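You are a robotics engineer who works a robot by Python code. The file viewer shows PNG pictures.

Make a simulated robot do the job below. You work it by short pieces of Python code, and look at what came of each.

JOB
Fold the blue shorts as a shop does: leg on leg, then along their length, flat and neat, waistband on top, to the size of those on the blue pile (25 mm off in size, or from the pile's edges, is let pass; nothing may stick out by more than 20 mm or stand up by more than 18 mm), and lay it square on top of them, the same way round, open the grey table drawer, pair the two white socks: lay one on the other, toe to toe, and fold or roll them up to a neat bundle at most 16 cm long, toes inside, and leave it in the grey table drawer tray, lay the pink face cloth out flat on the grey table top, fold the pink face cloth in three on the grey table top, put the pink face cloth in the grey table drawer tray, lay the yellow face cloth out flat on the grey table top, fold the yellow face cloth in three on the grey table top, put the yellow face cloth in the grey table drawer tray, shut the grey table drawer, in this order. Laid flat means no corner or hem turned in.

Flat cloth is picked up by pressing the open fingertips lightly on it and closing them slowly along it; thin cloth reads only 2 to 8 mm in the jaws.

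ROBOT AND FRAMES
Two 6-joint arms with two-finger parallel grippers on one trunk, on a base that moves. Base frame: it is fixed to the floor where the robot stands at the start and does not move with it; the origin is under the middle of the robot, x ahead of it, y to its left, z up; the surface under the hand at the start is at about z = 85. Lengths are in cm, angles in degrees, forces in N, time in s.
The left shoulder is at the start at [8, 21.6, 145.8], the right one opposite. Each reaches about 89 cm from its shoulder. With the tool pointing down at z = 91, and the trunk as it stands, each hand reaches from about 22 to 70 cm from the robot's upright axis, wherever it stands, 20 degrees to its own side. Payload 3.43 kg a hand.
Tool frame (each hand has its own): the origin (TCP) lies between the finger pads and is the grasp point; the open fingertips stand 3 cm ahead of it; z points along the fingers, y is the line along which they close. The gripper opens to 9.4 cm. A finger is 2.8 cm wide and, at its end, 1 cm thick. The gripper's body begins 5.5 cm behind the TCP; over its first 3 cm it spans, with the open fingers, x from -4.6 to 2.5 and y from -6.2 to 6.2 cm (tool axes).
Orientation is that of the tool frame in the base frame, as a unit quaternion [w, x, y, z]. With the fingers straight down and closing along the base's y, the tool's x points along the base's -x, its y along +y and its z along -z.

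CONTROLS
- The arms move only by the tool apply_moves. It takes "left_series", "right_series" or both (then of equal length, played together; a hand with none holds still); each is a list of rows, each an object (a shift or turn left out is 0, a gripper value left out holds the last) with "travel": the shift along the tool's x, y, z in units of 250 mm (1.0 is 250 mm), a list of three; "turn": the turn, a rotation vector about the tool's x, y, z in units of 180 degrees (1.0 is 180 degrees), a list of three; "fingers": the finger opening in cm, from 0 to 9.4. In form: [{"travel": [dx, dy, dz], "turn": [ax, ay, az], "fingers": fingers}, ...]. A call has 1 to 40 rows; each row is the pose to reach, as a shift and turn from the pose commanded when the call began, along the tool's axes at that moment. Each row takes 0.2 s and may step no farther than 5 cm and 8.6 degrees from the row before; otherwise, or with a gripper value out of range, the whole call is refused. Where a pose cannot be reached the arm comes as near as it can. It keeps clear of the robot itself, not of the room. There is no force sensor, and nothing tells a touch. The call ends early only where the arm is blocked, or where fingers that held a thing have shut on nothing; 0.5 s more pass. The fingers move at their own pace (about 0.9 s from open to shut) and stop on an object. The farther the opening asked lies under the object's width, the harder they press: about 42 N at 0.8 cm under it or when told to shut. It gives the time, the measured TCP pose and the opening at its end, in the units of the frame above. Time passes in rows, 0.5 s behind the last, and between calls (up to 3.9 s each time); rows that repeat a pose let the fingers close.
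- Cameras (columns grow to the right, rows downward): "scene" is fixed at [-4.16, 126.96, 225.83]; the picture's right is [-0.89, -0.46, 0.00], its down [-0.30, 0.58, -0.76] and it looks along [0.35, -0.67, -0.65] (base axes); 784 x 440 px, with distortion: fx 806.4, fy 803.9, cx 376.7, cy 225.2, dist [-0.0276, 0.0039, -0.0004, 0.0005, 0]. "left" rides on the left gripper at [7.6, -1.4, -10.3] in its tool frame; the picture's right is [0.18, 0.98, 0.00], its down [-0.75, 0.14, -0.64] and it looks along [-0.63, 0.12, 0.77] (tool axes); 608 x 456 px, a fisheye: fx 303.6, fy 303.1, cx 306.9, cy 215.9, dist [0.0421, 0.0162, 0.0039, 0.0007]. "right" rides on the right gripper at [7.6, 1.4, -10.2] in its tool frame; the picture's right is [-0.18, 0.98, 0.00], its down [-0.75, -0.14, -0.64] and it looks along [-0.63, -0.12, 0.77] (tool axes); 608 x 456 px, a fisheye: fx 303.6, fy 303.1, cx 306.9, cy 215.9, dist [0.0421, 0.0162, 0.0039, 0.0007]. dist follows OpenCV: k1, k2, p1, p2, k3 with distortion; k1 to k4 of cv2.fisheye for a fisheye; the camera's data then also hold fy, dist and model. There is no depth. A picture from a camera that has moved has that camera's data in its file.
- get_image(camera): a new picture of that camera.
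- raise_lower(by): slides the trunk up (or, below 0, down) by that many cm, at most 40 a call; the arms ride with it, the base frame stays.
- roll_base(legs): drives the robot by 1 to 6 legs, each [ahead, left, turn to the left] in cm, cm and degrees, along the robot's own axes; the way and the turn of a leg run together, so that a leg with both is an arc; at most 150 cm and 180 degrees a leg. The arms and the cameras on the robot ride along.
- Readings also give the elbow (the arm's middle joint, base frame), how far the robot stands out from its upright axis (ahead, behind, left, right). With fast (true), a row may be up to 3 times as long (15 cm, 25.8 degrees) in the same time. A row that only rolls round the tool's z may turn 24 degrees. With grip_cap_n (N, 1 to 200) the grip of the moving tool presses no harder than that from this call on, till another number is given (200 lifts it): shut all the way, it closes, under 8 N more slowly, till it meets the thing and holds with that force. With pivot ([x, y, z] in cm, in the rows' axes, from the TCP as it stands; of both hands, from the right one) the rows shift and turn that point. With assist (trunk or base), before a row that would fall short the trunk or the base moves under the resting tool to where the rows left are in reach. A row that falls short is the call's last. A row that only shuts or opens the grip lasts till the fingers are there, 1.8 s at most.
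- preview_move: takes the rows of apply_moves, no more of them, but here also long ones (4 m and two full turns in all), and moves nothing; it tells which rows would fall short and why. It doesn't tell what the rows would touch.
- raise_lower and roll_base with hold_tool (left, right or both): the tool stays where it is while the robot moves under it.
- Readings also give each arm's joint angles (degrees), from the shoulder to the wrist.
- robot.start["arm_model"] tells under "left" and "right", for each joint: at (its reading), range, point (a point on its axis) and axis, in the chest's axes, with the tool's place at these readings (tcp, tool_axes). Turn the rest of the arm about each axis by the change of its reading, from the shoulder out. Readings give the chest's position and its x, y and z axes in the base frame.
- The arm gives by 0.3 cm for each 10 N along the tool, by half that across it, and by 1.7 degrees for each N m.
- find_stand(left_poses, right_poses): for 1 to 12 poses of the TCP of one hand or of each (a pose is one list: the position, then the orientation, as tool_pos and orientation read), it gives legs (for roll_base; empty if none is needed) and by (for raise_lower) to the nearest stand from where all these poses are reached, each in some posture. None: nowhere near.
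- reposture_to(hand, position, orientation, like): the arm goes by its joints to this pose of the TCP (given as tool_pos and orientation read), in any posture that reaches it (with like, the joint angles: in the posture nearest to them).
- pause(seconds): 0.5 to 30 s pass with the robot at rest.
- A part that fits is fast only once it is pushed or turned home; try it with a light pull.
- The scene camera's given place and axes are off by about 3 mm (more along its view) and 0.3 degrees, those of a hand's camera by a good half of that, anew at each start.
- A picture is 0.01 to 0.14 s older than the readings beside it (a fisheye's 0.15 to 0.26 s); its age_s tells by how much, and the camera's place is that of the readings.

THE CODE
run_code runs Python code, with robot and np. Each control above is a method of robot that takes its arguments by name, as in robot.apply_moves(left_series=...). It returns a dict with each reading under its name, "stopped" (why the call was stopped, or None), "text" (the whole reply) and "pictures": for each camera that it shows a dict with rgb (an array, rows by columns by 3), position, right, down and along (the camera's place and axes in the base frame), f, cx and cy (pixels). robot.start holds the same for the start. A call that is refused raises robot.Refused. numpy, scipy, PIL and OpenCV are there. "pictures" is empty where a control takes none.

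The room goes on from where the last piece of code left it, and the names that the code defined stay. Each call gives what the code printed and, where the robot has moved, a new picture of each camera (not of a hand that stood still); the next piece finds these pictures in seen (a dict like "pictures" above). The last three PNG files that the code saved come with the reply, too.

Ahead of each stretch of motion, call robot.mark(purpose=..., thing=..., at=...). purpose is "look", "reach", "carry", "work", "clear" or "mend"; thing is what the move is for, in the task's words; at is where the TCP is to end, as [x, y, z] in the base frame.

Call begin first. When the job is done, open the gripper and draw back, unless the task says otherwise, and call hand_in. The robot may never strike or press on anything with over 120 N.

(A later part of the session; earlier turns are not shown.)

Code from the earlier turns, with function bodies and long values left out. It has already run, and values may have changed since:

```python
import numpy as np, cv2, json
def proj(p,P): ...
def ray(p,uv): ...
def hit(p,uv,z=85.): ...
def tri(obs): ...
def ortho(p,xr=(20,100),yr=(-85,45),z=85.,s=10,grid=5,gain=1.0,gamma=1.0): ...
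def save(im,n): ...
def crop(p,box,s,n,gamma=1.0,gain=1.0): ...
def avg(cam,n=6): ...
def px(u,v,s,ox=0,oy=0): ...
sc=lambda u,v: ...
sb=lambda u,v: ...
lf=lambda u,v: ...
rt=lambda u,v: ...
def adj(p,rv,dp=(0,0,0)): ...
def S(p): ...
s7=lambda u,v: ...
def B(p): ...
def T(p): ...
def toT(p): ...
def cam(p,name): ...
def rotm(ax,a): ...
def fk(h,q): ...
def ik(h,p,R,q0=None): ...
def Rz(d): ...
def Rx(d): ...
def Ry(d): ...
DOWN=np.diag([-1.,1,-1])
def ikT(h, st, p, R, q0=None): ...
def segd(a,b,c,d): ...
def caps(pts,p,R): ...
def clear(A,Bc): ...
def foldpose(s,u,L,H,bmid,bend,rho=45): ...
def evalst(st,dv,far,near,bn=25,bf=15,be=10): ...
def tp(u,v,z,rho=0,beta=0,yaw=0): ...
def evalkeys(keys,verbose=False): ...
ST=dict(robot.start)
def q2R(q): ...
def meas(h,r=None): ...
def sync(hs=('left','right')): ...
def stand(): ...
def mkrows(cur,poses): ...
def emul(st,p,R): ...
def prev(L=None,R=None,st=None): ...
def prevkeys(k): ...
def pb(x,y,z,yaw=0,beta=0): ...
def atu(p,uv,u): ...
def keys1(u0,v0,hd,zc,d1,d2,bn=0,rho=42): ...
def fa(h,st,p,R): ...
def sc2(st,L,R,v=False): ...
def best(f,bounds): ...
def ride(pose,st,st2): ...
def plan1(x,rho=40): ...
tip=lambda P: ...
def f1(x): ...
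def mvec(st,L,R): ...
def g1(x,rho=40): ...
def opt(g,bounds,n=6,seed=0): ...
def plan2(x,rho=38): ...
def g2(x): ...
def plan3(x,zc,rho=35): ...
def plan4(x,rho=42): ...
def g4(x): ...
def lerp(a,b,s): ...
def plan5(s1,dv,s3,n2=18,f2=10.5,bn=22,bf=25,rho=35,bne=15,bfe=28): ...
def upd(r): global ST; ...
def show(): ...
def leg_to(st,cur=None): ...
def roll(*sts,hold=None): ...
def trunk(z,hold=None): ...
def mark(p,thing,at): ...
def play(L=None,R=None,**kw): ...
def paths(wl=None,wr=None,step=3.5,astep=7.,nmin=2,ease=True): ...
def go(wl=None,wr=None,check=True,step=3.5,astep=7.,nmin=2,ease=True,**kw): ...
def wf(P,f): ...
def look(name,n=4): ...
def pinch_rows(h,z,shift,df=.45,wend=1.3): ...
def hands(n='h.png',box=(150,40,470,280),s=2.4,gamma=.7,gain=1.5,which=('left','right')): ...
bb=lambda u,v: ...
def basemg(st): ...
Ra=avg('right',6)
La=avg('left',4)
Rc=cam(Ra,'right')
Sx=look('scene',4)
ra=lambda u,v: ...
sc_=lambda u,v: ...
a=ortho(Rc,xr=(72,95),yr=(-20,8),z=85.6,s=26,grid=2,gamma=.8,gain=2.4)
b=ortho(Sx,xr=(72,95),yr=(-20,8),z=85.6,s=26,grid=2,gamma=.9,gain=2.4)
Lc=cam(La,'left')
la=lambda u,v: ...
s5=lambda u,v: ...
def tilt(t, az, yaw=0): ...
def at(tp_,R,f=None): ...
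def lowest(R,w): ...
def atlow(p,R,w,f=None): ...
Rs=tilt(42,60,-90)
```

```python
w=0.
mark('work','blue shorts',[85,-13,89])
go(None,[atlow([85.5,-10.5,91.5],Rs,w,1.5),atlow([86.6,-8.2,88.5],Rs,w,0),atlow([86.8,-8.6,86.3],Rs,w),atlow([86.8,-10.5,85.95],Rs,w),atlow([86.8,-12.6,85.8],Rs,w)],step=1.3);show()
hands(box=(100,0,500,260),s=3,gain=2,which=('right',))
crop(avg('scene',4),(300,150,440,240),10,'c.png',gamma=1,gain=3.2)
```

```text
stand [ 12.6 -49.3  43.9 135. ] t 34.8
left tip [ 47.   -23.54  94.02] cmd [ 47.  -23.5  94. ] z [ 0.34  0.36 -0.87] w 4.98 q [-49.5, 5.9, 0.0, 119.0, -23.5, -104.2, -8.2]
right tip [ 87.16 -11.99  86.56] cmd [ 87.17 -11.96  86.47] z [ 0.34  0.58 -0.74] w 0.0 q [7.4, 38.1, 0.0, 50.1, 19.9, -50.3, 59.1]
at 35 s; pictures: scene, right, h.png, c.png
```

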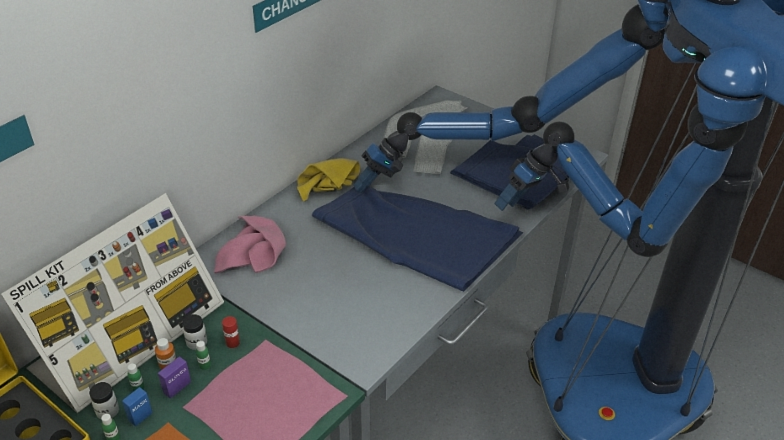

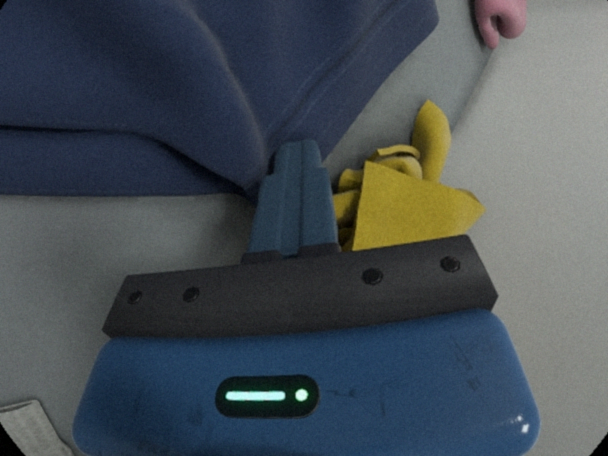

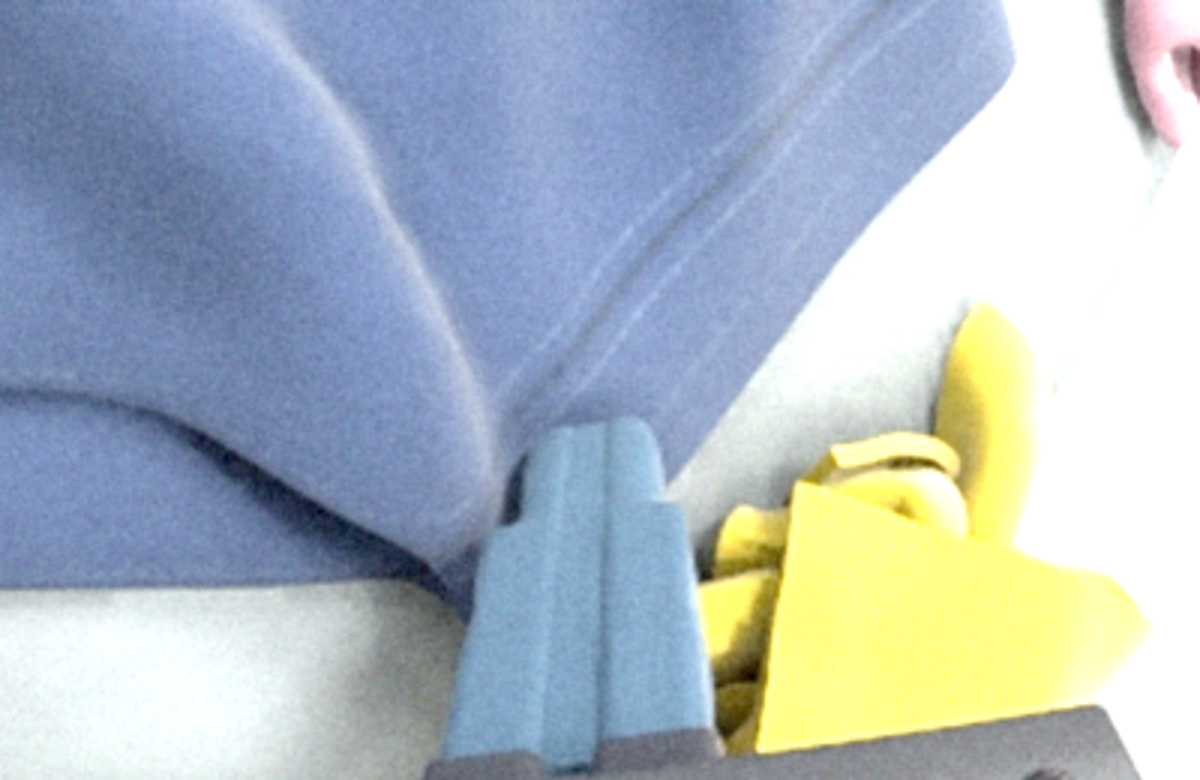

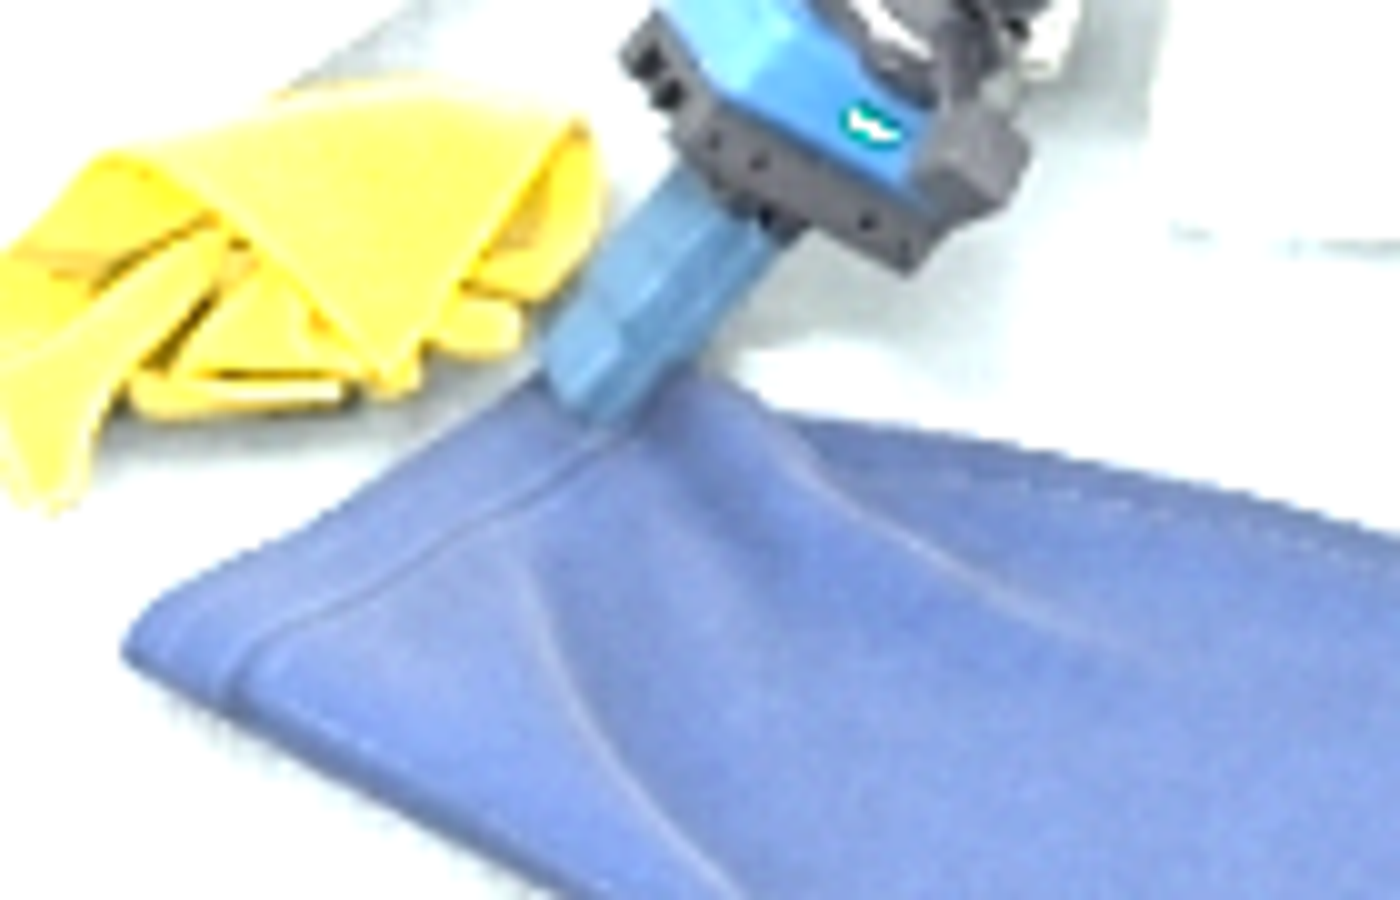

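```python
go(None,[atlow([86.8,-13.2,86.35],Rs,w),atlow([86.8,-14.6,86.25],Rs,w),atlow([86.8,-14.8,85.4],Rs,w),atlow([86.8,-14.8,85.35],Rs,w),atlow([86.6,-15.2,88],Rs,w),atlow([83,-17,94],tilt(36,60,-90),w)],step=1.0);show()
Ra=avg('right',4);crop(Ra,(120,0,500,220),3.8,'a.png',gamma=.8,gain=2.6)
p=avg('scene',4);crop(p,(300,150,440,240),10,'c.png',gamma=1,gain=3.2)
Sx=cam(p,'scene');save(ortho(Sx,xr=(36,96),yr=(-32,12),z=85.6,s=16,gamma=.7,gain=1.4),'b.png')
```

```text
stand [ 12.6 -49.3  43.9 135. ] t 38.4
left tip [ 47.   -23.53  94.02] cmd [ 47.  -23.5  94. ] z [ 0.34  0.36 -0.87] w 4.98 q [-49.6, 5.9, 0.0, 119.0, -23.5, -104.2, -8.2]
right tip [ 83.37 -16.39  94.62] cmd [ 83.4  -16.3   94.59] z [ 0.29  0.51 -0.81] w 0.0 q [8.1, 31.3, 0.0, 79.3, 14.4, -77.4, 66.8]
at 38 s; pictures: scene, right, a.png, c.png, b.png
```

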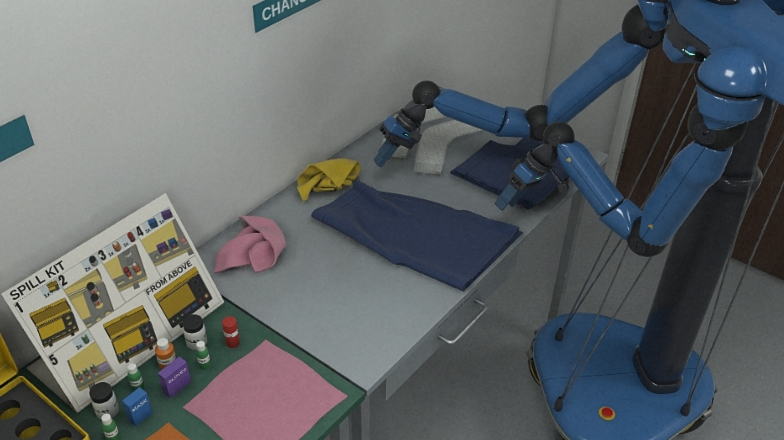

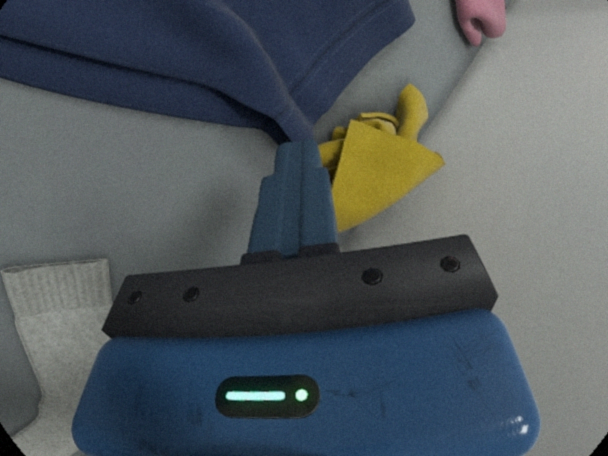

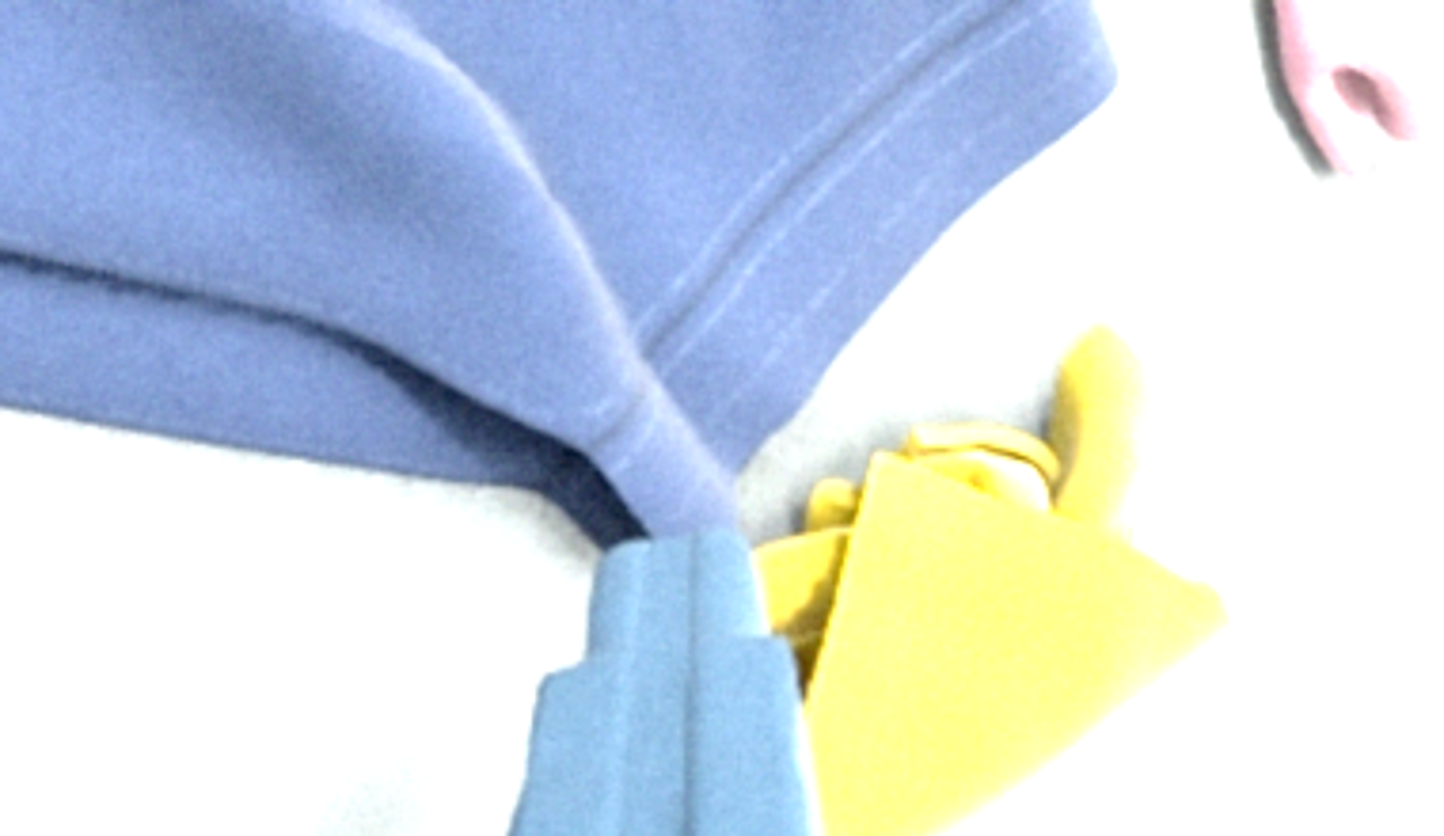

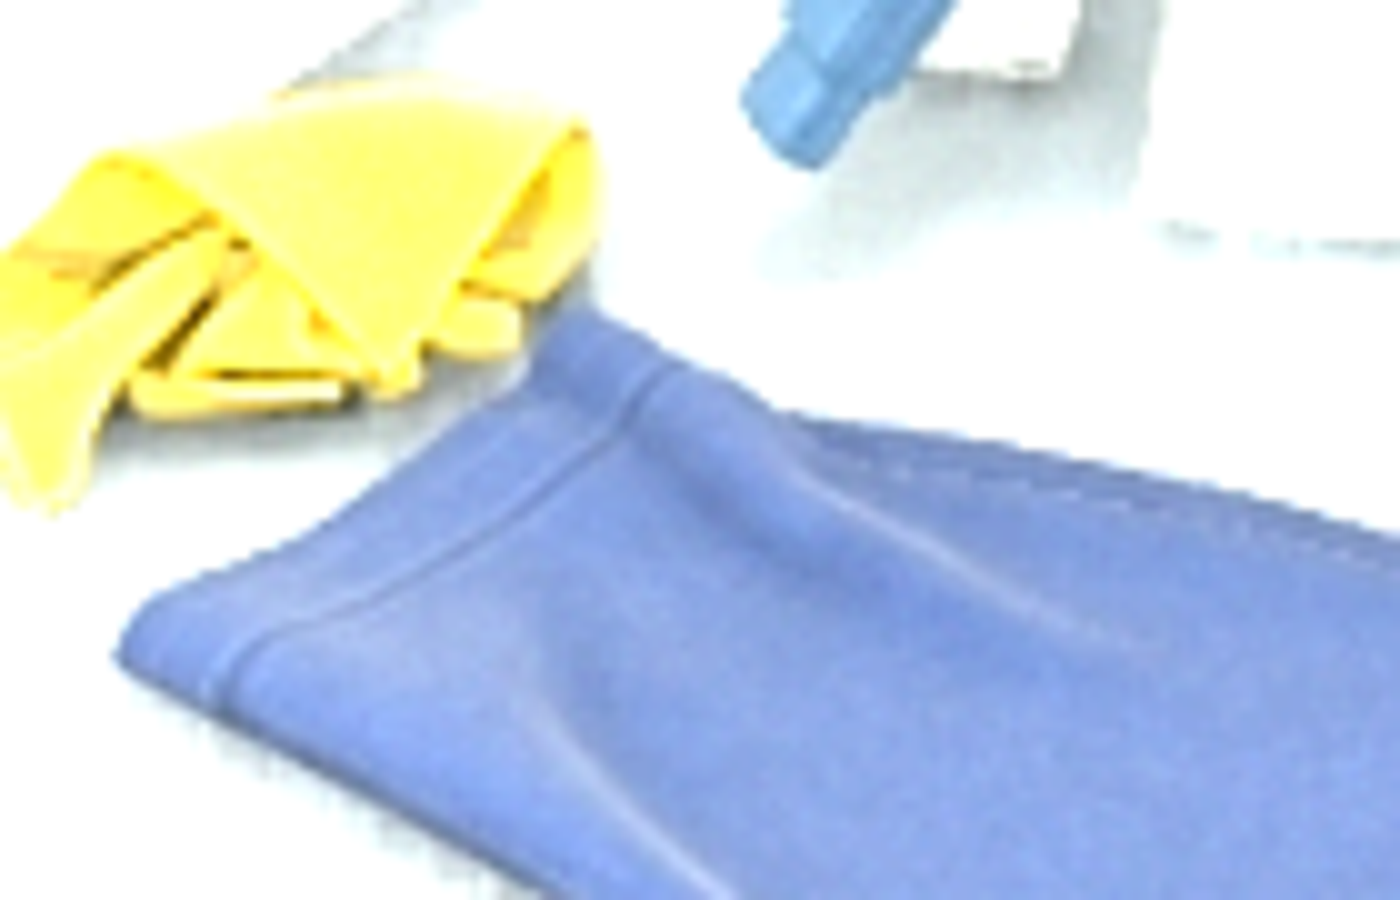

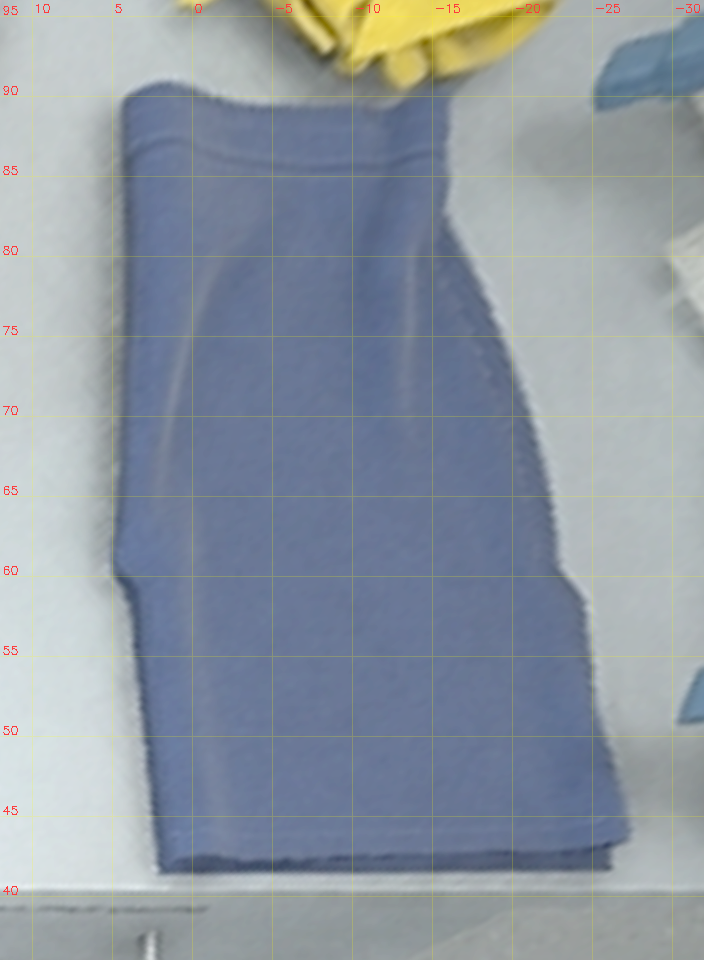

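```python
RL=lambda b:tilt(b,0,-90);RR=lambda b:tilt(b,0,90)
UP=62.7;VL,VR=2.7,-19.3
sA=(3,-8.5,0,146);DV=-40;sB=(-1,-8.5+DV,0,146)
def both(u,z,b,dv=0,f=None): return at([u,VL+dv,z],RL(b),f),at([u,VR+dv,z],RR(b),f)
ks=[(sA,)+both(UP,92,0),(sA,)+both(UP,85.3,0),(sA,)+both(UP+1,98,12),(sA,)+both(UP+6,108,25),(sA,)+both(UP+12,116,35)]+[(sB,)+both(u,z,b,DV) for u,z,b in[(71,116,35),(69,110,38),(63,106,42),(56,100,50),(50,94.5,60),(46.8,91,66),(40,92,68)]]
for s_,l,r in ks: sc2(s_,l[:2],r[:2],v=True)
```

```text
{'reach': 15, 'yawin': 43, 'yawout': 118, 'el': 80, 'wr': 19, 'sh': 95} {'reach': 15, 'yawin': 42, 'yawout': 119, 'el': 81, 'wr': 20, 'sh': 95} base 25.4 clr 10.0
{'reach': 8, 'yawin': 43, 'yawout': 118, 'el': 96, 'wr': 33, 'sh': 97} {'reach': 8, 'yawin': 42, 'yawout': 119, 'el': 96, 'wr': 33, 'sh': 97} base 25.4 clr 10.0
{'reach': 27, 'yawin': 42, 'yawout': 119, 'el': 61, 'wr': 18, 'sh': 89} {'reach': 27, 'yawin': 41, 'yawout': 120, 'el': 62, 'wr': 18, 'sh': 89} base 25.4 clr 10.0
{'reach': 33, 'yawin': 42, 'yawout': 119, 'el': 52, 'wr': 17, 'sh': 94} {'reach': 33, 'yawin': 41, 'yawout': 120, 'el': 53, 'wr': 18, 'sh': 94} base 25.4 clr 10.0
{'reach': 32, 'yawin': 42, 'yawout': 119, 'el': 54, 'wr': 21, 'sh': 101} {'reach': 32, 'yawin': 42, 'yawout': 119, 'el': 55, 'wr': 21, 'sh': 102} base 25.4 clr 10.0
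{'reach': 31, 'yawin': 42, 'yawout': 119, 'el': 55, 'wr': 22, 'sh': 102} {'reach': 31, 'yawin': 42, 'yawout': 119, 'el': 55, 'wr': 22, 'sh': 102} base 17.3 clr 10.0
{'reach': 33, 'yawin': 42, 'yawout': 119, 'el': 53, 'wr': 31, 'sh': 93} {'reach': 33, 'yawin': 41, 'yawout': 120, 'el': 53, 'wr': 31, 'sh': 93} base 17.3 clr 10.0
{'reach': 42, 'yawin': 40, 'yawout': 121, 'el': 42, 'wr': 37, 'sh': 79} {'reach': 42, 'yawin': 39, 'yawout': 122, 'el': 42, 'wr': 37, 'sh': 79} base 17.3 clr 10.0
{'reach': 47, 'yawin': 36, 'yawout': 125, 'el': 37, 'wr': 56, 'sh': 62} {'reach': 47, 'yawin': 35, 'yawout': 126, 'el': 37, 'wr': 56, 'sh': 62} base 17.3 clr 10.0
{'reach': 43, 'yawin': 29, 'yawout': 132, 'el': 41, 'wr': 77, 'sh': 49} {'reach': 43, 'yawin': 29, 'yawout': 132, 'el': 41, 'wr': 77, 'sh': 50} base 17.3 clr 10.0
{'reach': 37, 'yawin': 25, 'yawout': 136, 'el': 48, 'wr': 85, 'sh': 46} {'reach': 36, 'yawin': 24, 'yawout': 137, 'el': 49, 'wr': 84, 'sh': 46} base 17.3 clr 10.0
{'reach': 41, 'yawin': 11, 'yawout': 150, 'el': 43, 'wr': 74, 'sh': 37} {'reach': 41, 'yawin': 10, 'yawout': 151, 'el': 43, 'wr': 73, 'sh': 37} base 17.3 clr 10.0
at 38 s; pictures: none, as the robot has not moved
```

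```python
mark('reach','blue shorts',[UP,VL,95])
trunk(146);roll(sA);show()
l,r=both(UP,91.5,0,0,6.6)
go([l],[r],step=4,astep=8);show()
Lc=look('left',3);Rc=look('right',3)
a=ortho(Lc,xr=(48,78),yr=(-12,12),z=85.6,s=28,grid=2,gamma=.8,gain=2);b=ortho(Rc,xr=(48,78),yr=(-30,-6),z=85.6,s=28,grid=2,gamma=.8,gain=2)
save(np.hstack([a,b]),'a.png')
```

```text
stand [  2.8  -9.3   0.6 146. ] t 43.4
left tip [ 45.66 -13.44 105.02] cmd [ 45.66 -13.44 105.02] z [ 0.49  0.02 -0.87] w 4.98 q [-49.5, 5.9, 0.0, 119.1, -23.5, -104.3, -8.3]
right tip [ 77.06 -33.17 105.65] cmd [ 77.06 -33.17 105.65] z [ 0.56  0.17 -0.81] w 0.0 q [8.2, 31.3, 0.0, 79.3, 14.4, -77.4, 66.8]
stand [  2.8  -9.3   0.6 146. ] t 49.3
left tip [62.74  2.64 91.54] cmd [62.7  2.7 91.5] z [ 0.01  0.   -1.  ] w 6.6 q [-11.7, 29.3, 0.0, 65.3, -0.2, -94.4, -79.0]
right tip [ 62.66 -19.38  91.5 ] cmd [ 62.7 -19.3  91.5] z [-0.01 -0.   -1.  ] w 6.6 q [-11.4, 29.0, 0.0, 65.9, 0.0, -95.1, -78.0]
at 49 s; pictures: scene, right, left, a.png
```

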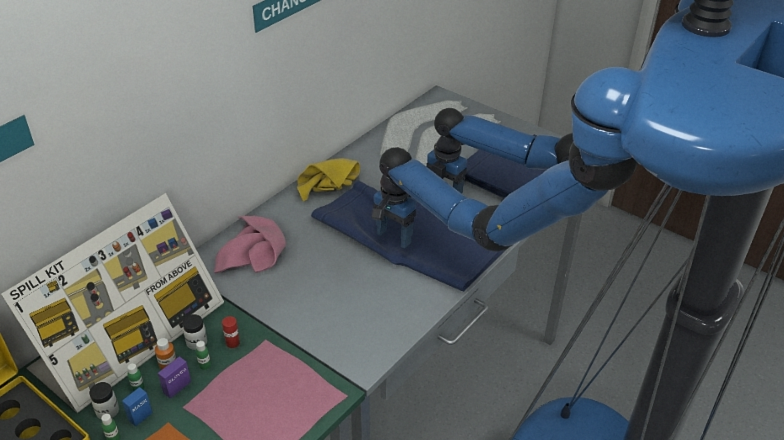

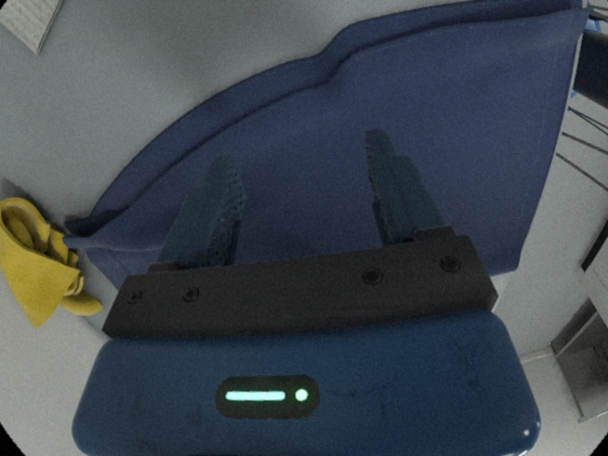

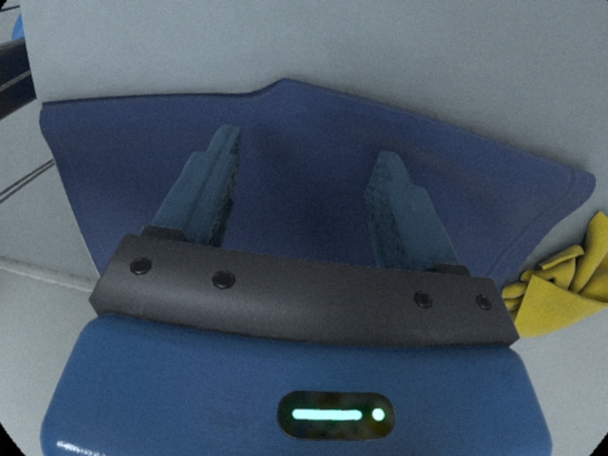

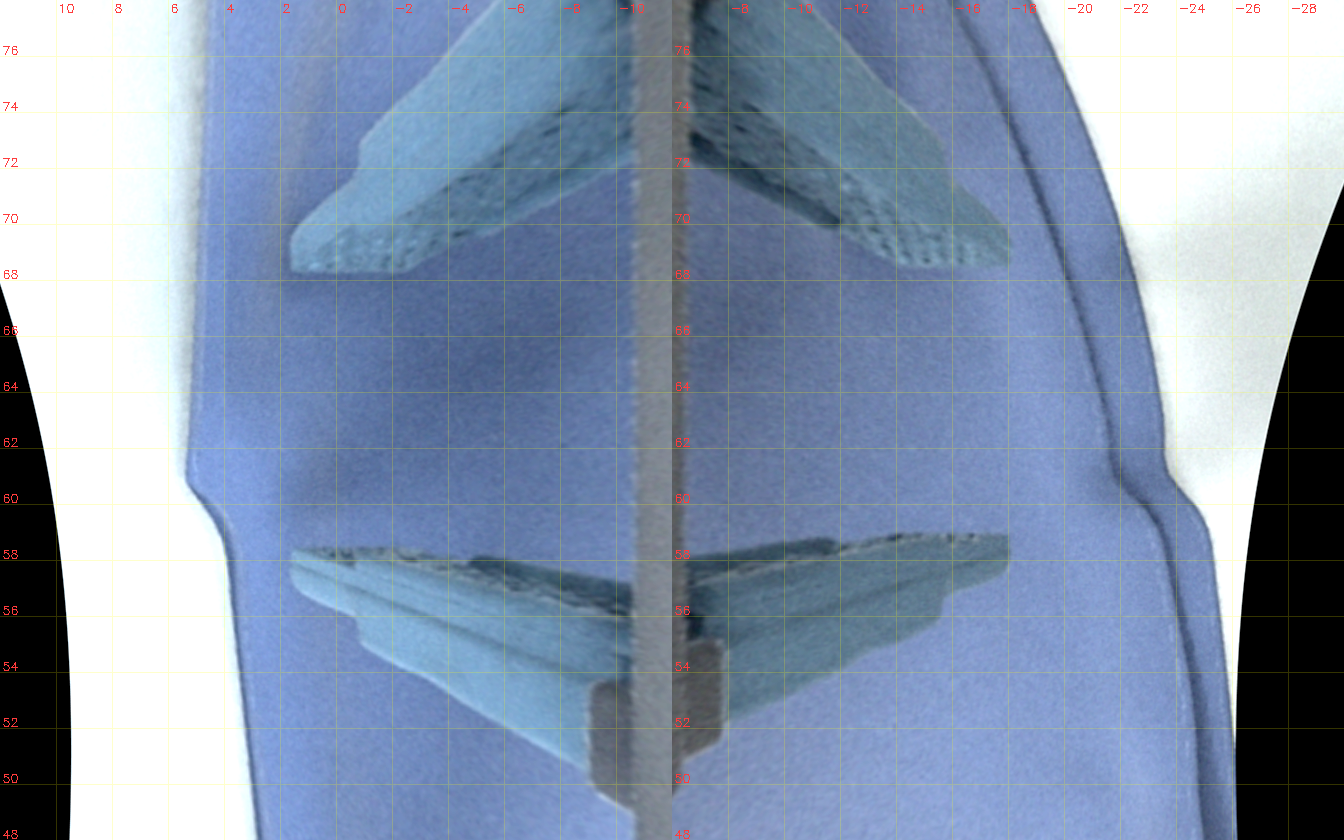

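```python
VL,VR=2.5,-20.1
mark('reach','blue shorts',[UP,VL,88.2])
l1,r1=both(UP,86.6,0);l2,r2=both(UP,85.2,0)
L,R=paths([l1,l2],[r1,r2],step=1.3);play(L,R);show()
play(pinch_rows('left',85.15,[0,0,0],df=.42,wend=1.7),pinch_rows('right',85.15,[0,0,0],df=.42,wend=1.7));show()
hands(box=(100,0,500,260),s=2,gain=2)
```

```text
stand [  2.8  -9.3   0.6 146. ] t 50.9
left tip [62.75  2.39 85.56] cmd [62.7  2.5 85.2] z [ 0.01  0.   -1.  ] w 6.58 q [-12.0, 31.4, 0.0, 50.9, -0.3, -81.7, -78.7]
right tip [ 62.72 -20.21  85.46] cmd [ 62.7 -20.1  85.2] z [-0.  0. -1.] w 6.6 q [-10.5, 30.7, 0.0, 51.9, 0.1, -82.6, -78.8]
stand [  2.8  -9.3   0.6 146. ] t 60.2
left tip [62.79  2.3  85.64] cmd [62.7   2.5  85.15] z [ 0. -0. -1.] w 0.72 q [-11.9, 31.8, 0.0, 50.2, 0.1, -81.9, -78.7]
right tip [ 62.75 -20.05  85.53] cmd [ 62.7  -20.1   85.15] z [ 0.    0.01 -1.  ] w 0.7 q [-10.5, 30.6, 0.0, 52.1, 0.4, -82.6, -78.8]
at 60 s; pictures: scene, right, left, h.png
```

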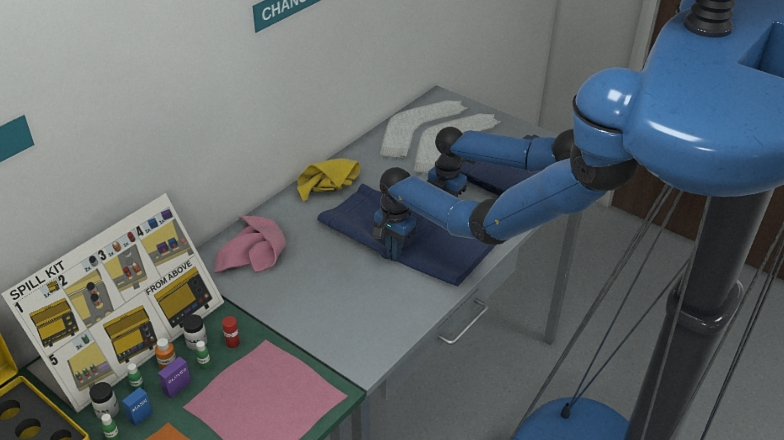

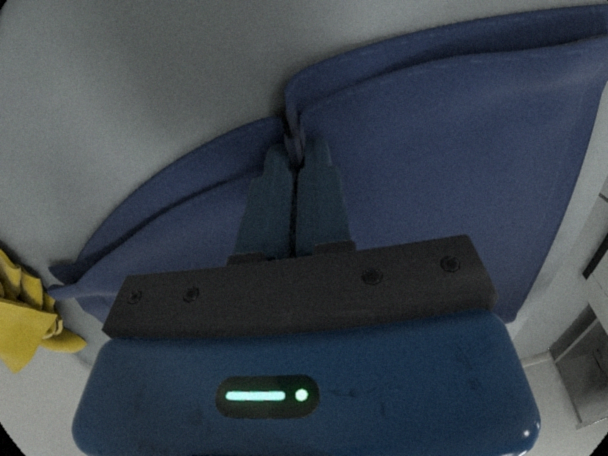

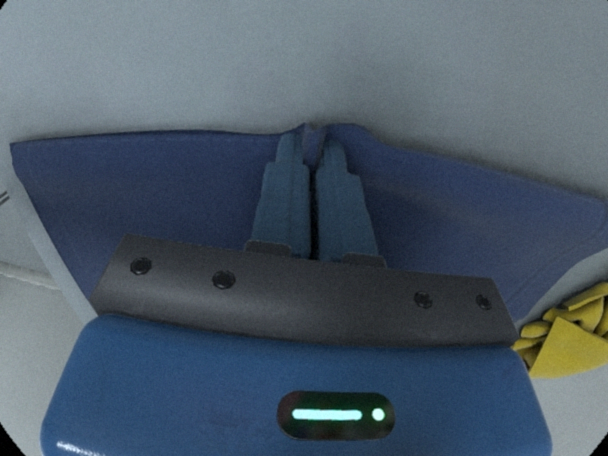

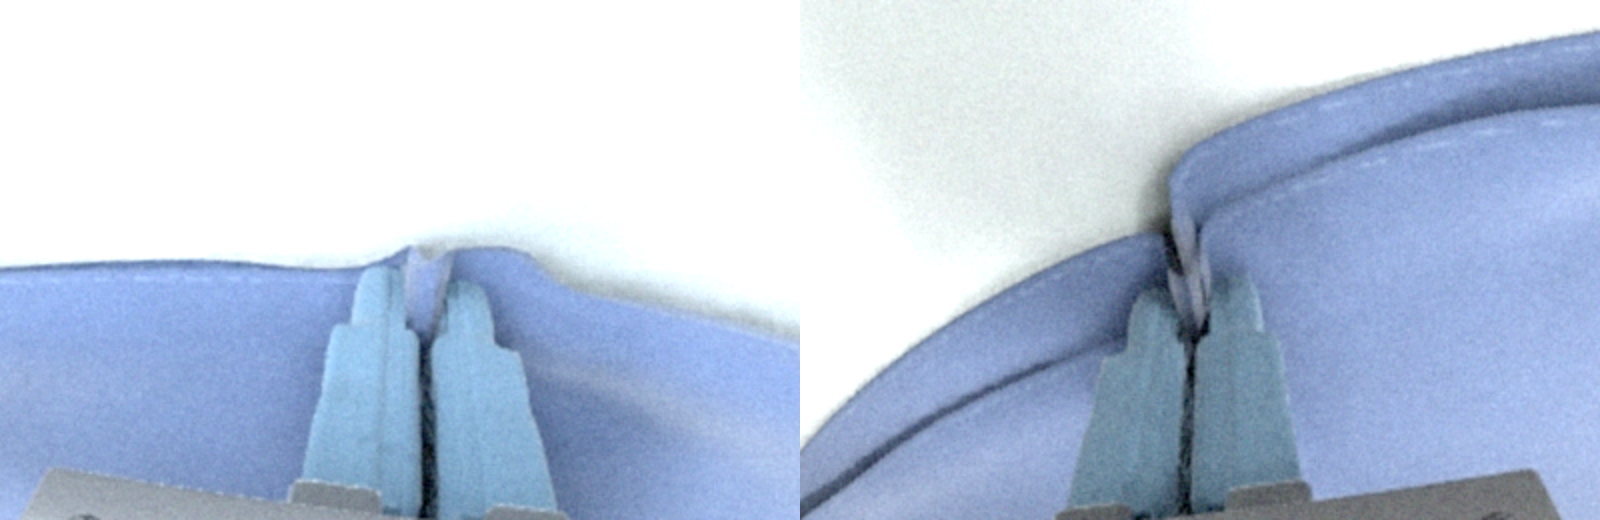

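```python
mark('work','blue shorts',[UP+4,VL,118])
w1=both(UP,91,3);w2=both(UP+.5,99,14)
go([w1[0],w2[0]],[w1[1],w2[1]],step=1.8,astep=5);show()
ok=min(ST['left_gripper_width'],ST['right_gripper_width'])>.55
hands(box=(0,0,608,300),s=1.3,gain=2)
if ok:
    w3=both(UP+2,108,26);w4=both(UP+8,115.5,34)
    go([w3[0],w4[0]],[w3[1],w4[1]],step=2.2,astep=5);show()
    crop(avg('scene',3),(300,40,600,300),4,'a.png',gamma=.8,gain=2.2)
```

```text
stand [  2.8  -9.3   0.6 146. ] t 62.4
left tip [63.16  2.33 99.06] cmd [63.2  2.5 99. ] z [ 0.24  0.   -0.97] w 0.7 q [-13.2, 22.2, 0.0, 89.1, -3.2, -97.8, -78.3]
right tip [ 63.11 -20.18  99.  ] cmd [ 63.2 -20.1  99. ] z [ 0.24  0.   -0.97] w 0.68 q [-11.7, 21.3, 0.0, 90.4, -2.8, -98.3, -78.3]
stand [  2.8  -9.3   0.6 146. ] t 65.3
left tip [ 70.65   2.33 115.52] cmd [ 70.7   2.5 115.5] z [ 0.56 -0.   -0.83] w 0.7 q [-13.1, 30.7, 0.0, 100.9, -6.9, -98.0, -80.8]
right tip [ 70.7  -20.25 115.49] cmd [ 70.7 -20.1 115.5] z [ 0.56  0.   -0.83] w 0.68 q [-11.6, 30.2, 0.0, 101.9, -6.7, -98.9, -80.7]
at 65 s; pictures: scene, right, left, h.png, a.png
```

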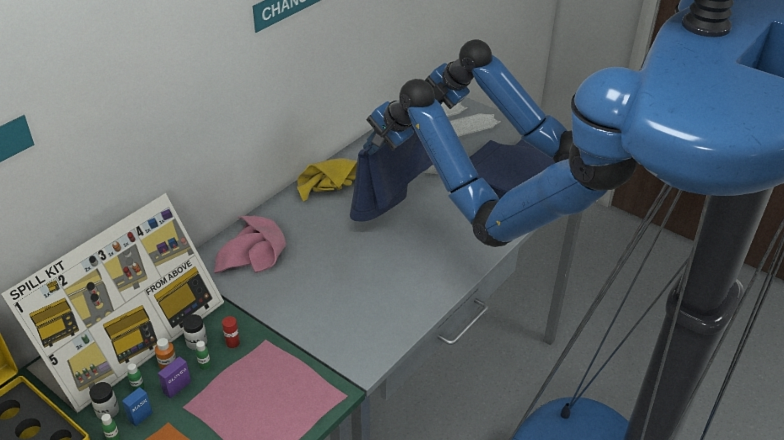

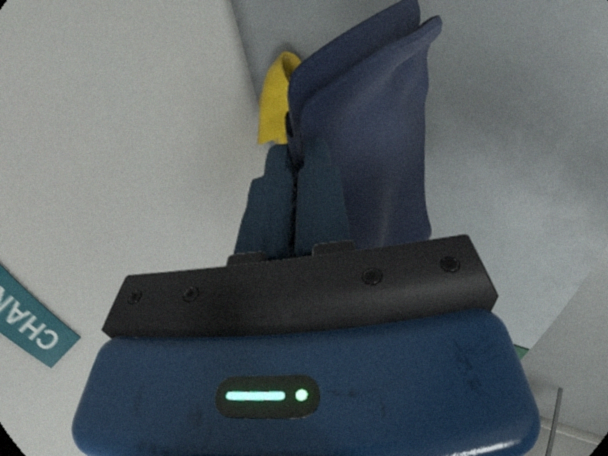

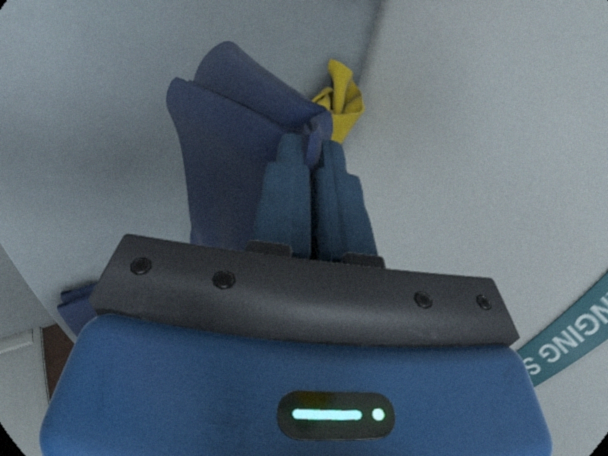

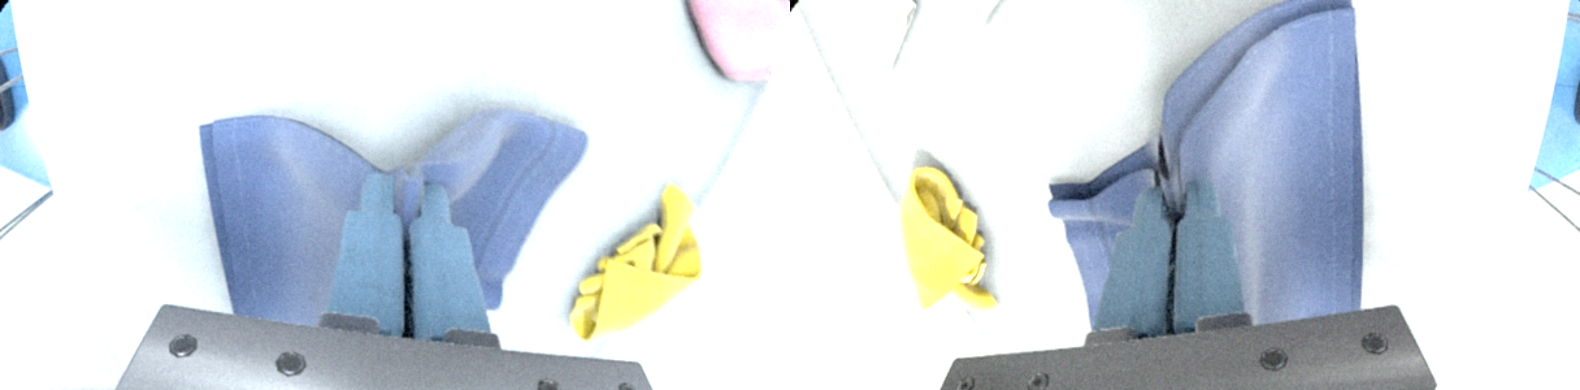

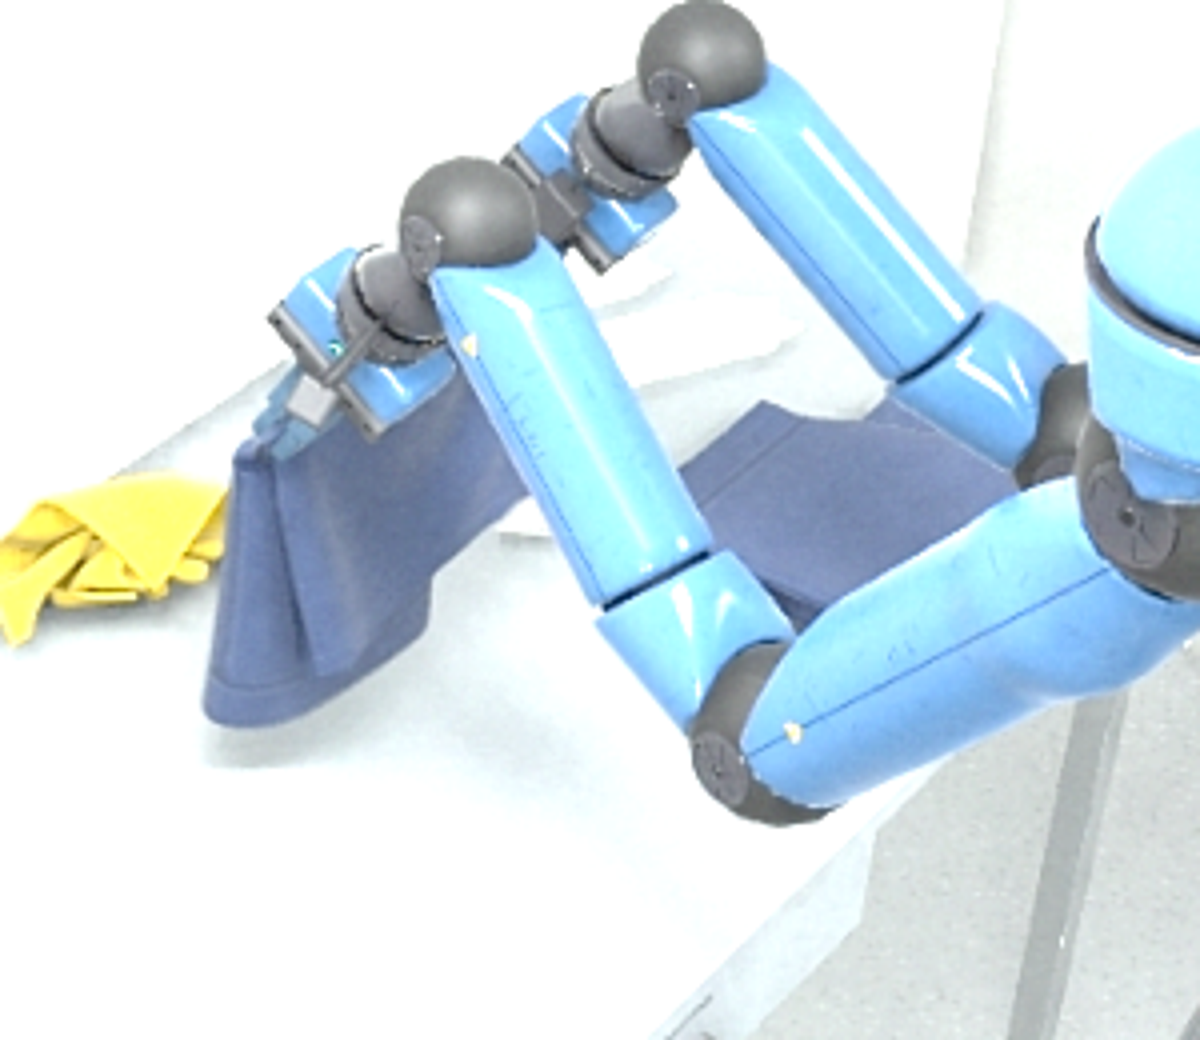

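```python
s=stand();mark('carry','blue shorts',[68,VL-39.3,118])
roll((s[0]-1.5,s[1]-39.3,s[2]));show()
Lc=look('left',3);Rc=look('right',3);Sx=look('scene',4)
a=ortho(Lc,xr=(38,90),yr=(-72,-26),z=88.3,s=11,gamma=.8,gain=2);b=ortho(Rc,xr=(38,90),yr=(-72,-26),z=88.3,s=11,gamma=.8,gain=2);c=ortho(Sx,xr=(38,90),yr=(-72,-26),z=88.3,s=11,gamma=.8,gain=2)
save(np.hstack([a,b,c]),'a.png');crop(Sx,(400,20,640,240),5,'b.png',gamma=.8,gain=2)
```

```text
stand [  1.6 -48.    0.6 146. ] t 68.7
left tip [ 69.3  -37.02 115.52] cmd [ 69.3  -37.02 115.52] z [ 0.56 -0.   -0.83] w 0.7 q [-13.1, 30.8, 0.0, 100.7, -6.9, -98.0, -80.8]
right tip [ 69.24 -59.56 115.46] cmd [ 69.24 -59.56 115.46] z [ 0.56  0.   -0.83] w 0.68 q [-11.7, 30.2, 0.0, 101.9, -6.8, -98.8, -80.7]
at 69 s; pictures: scene, right, left, a.png, b.png
```

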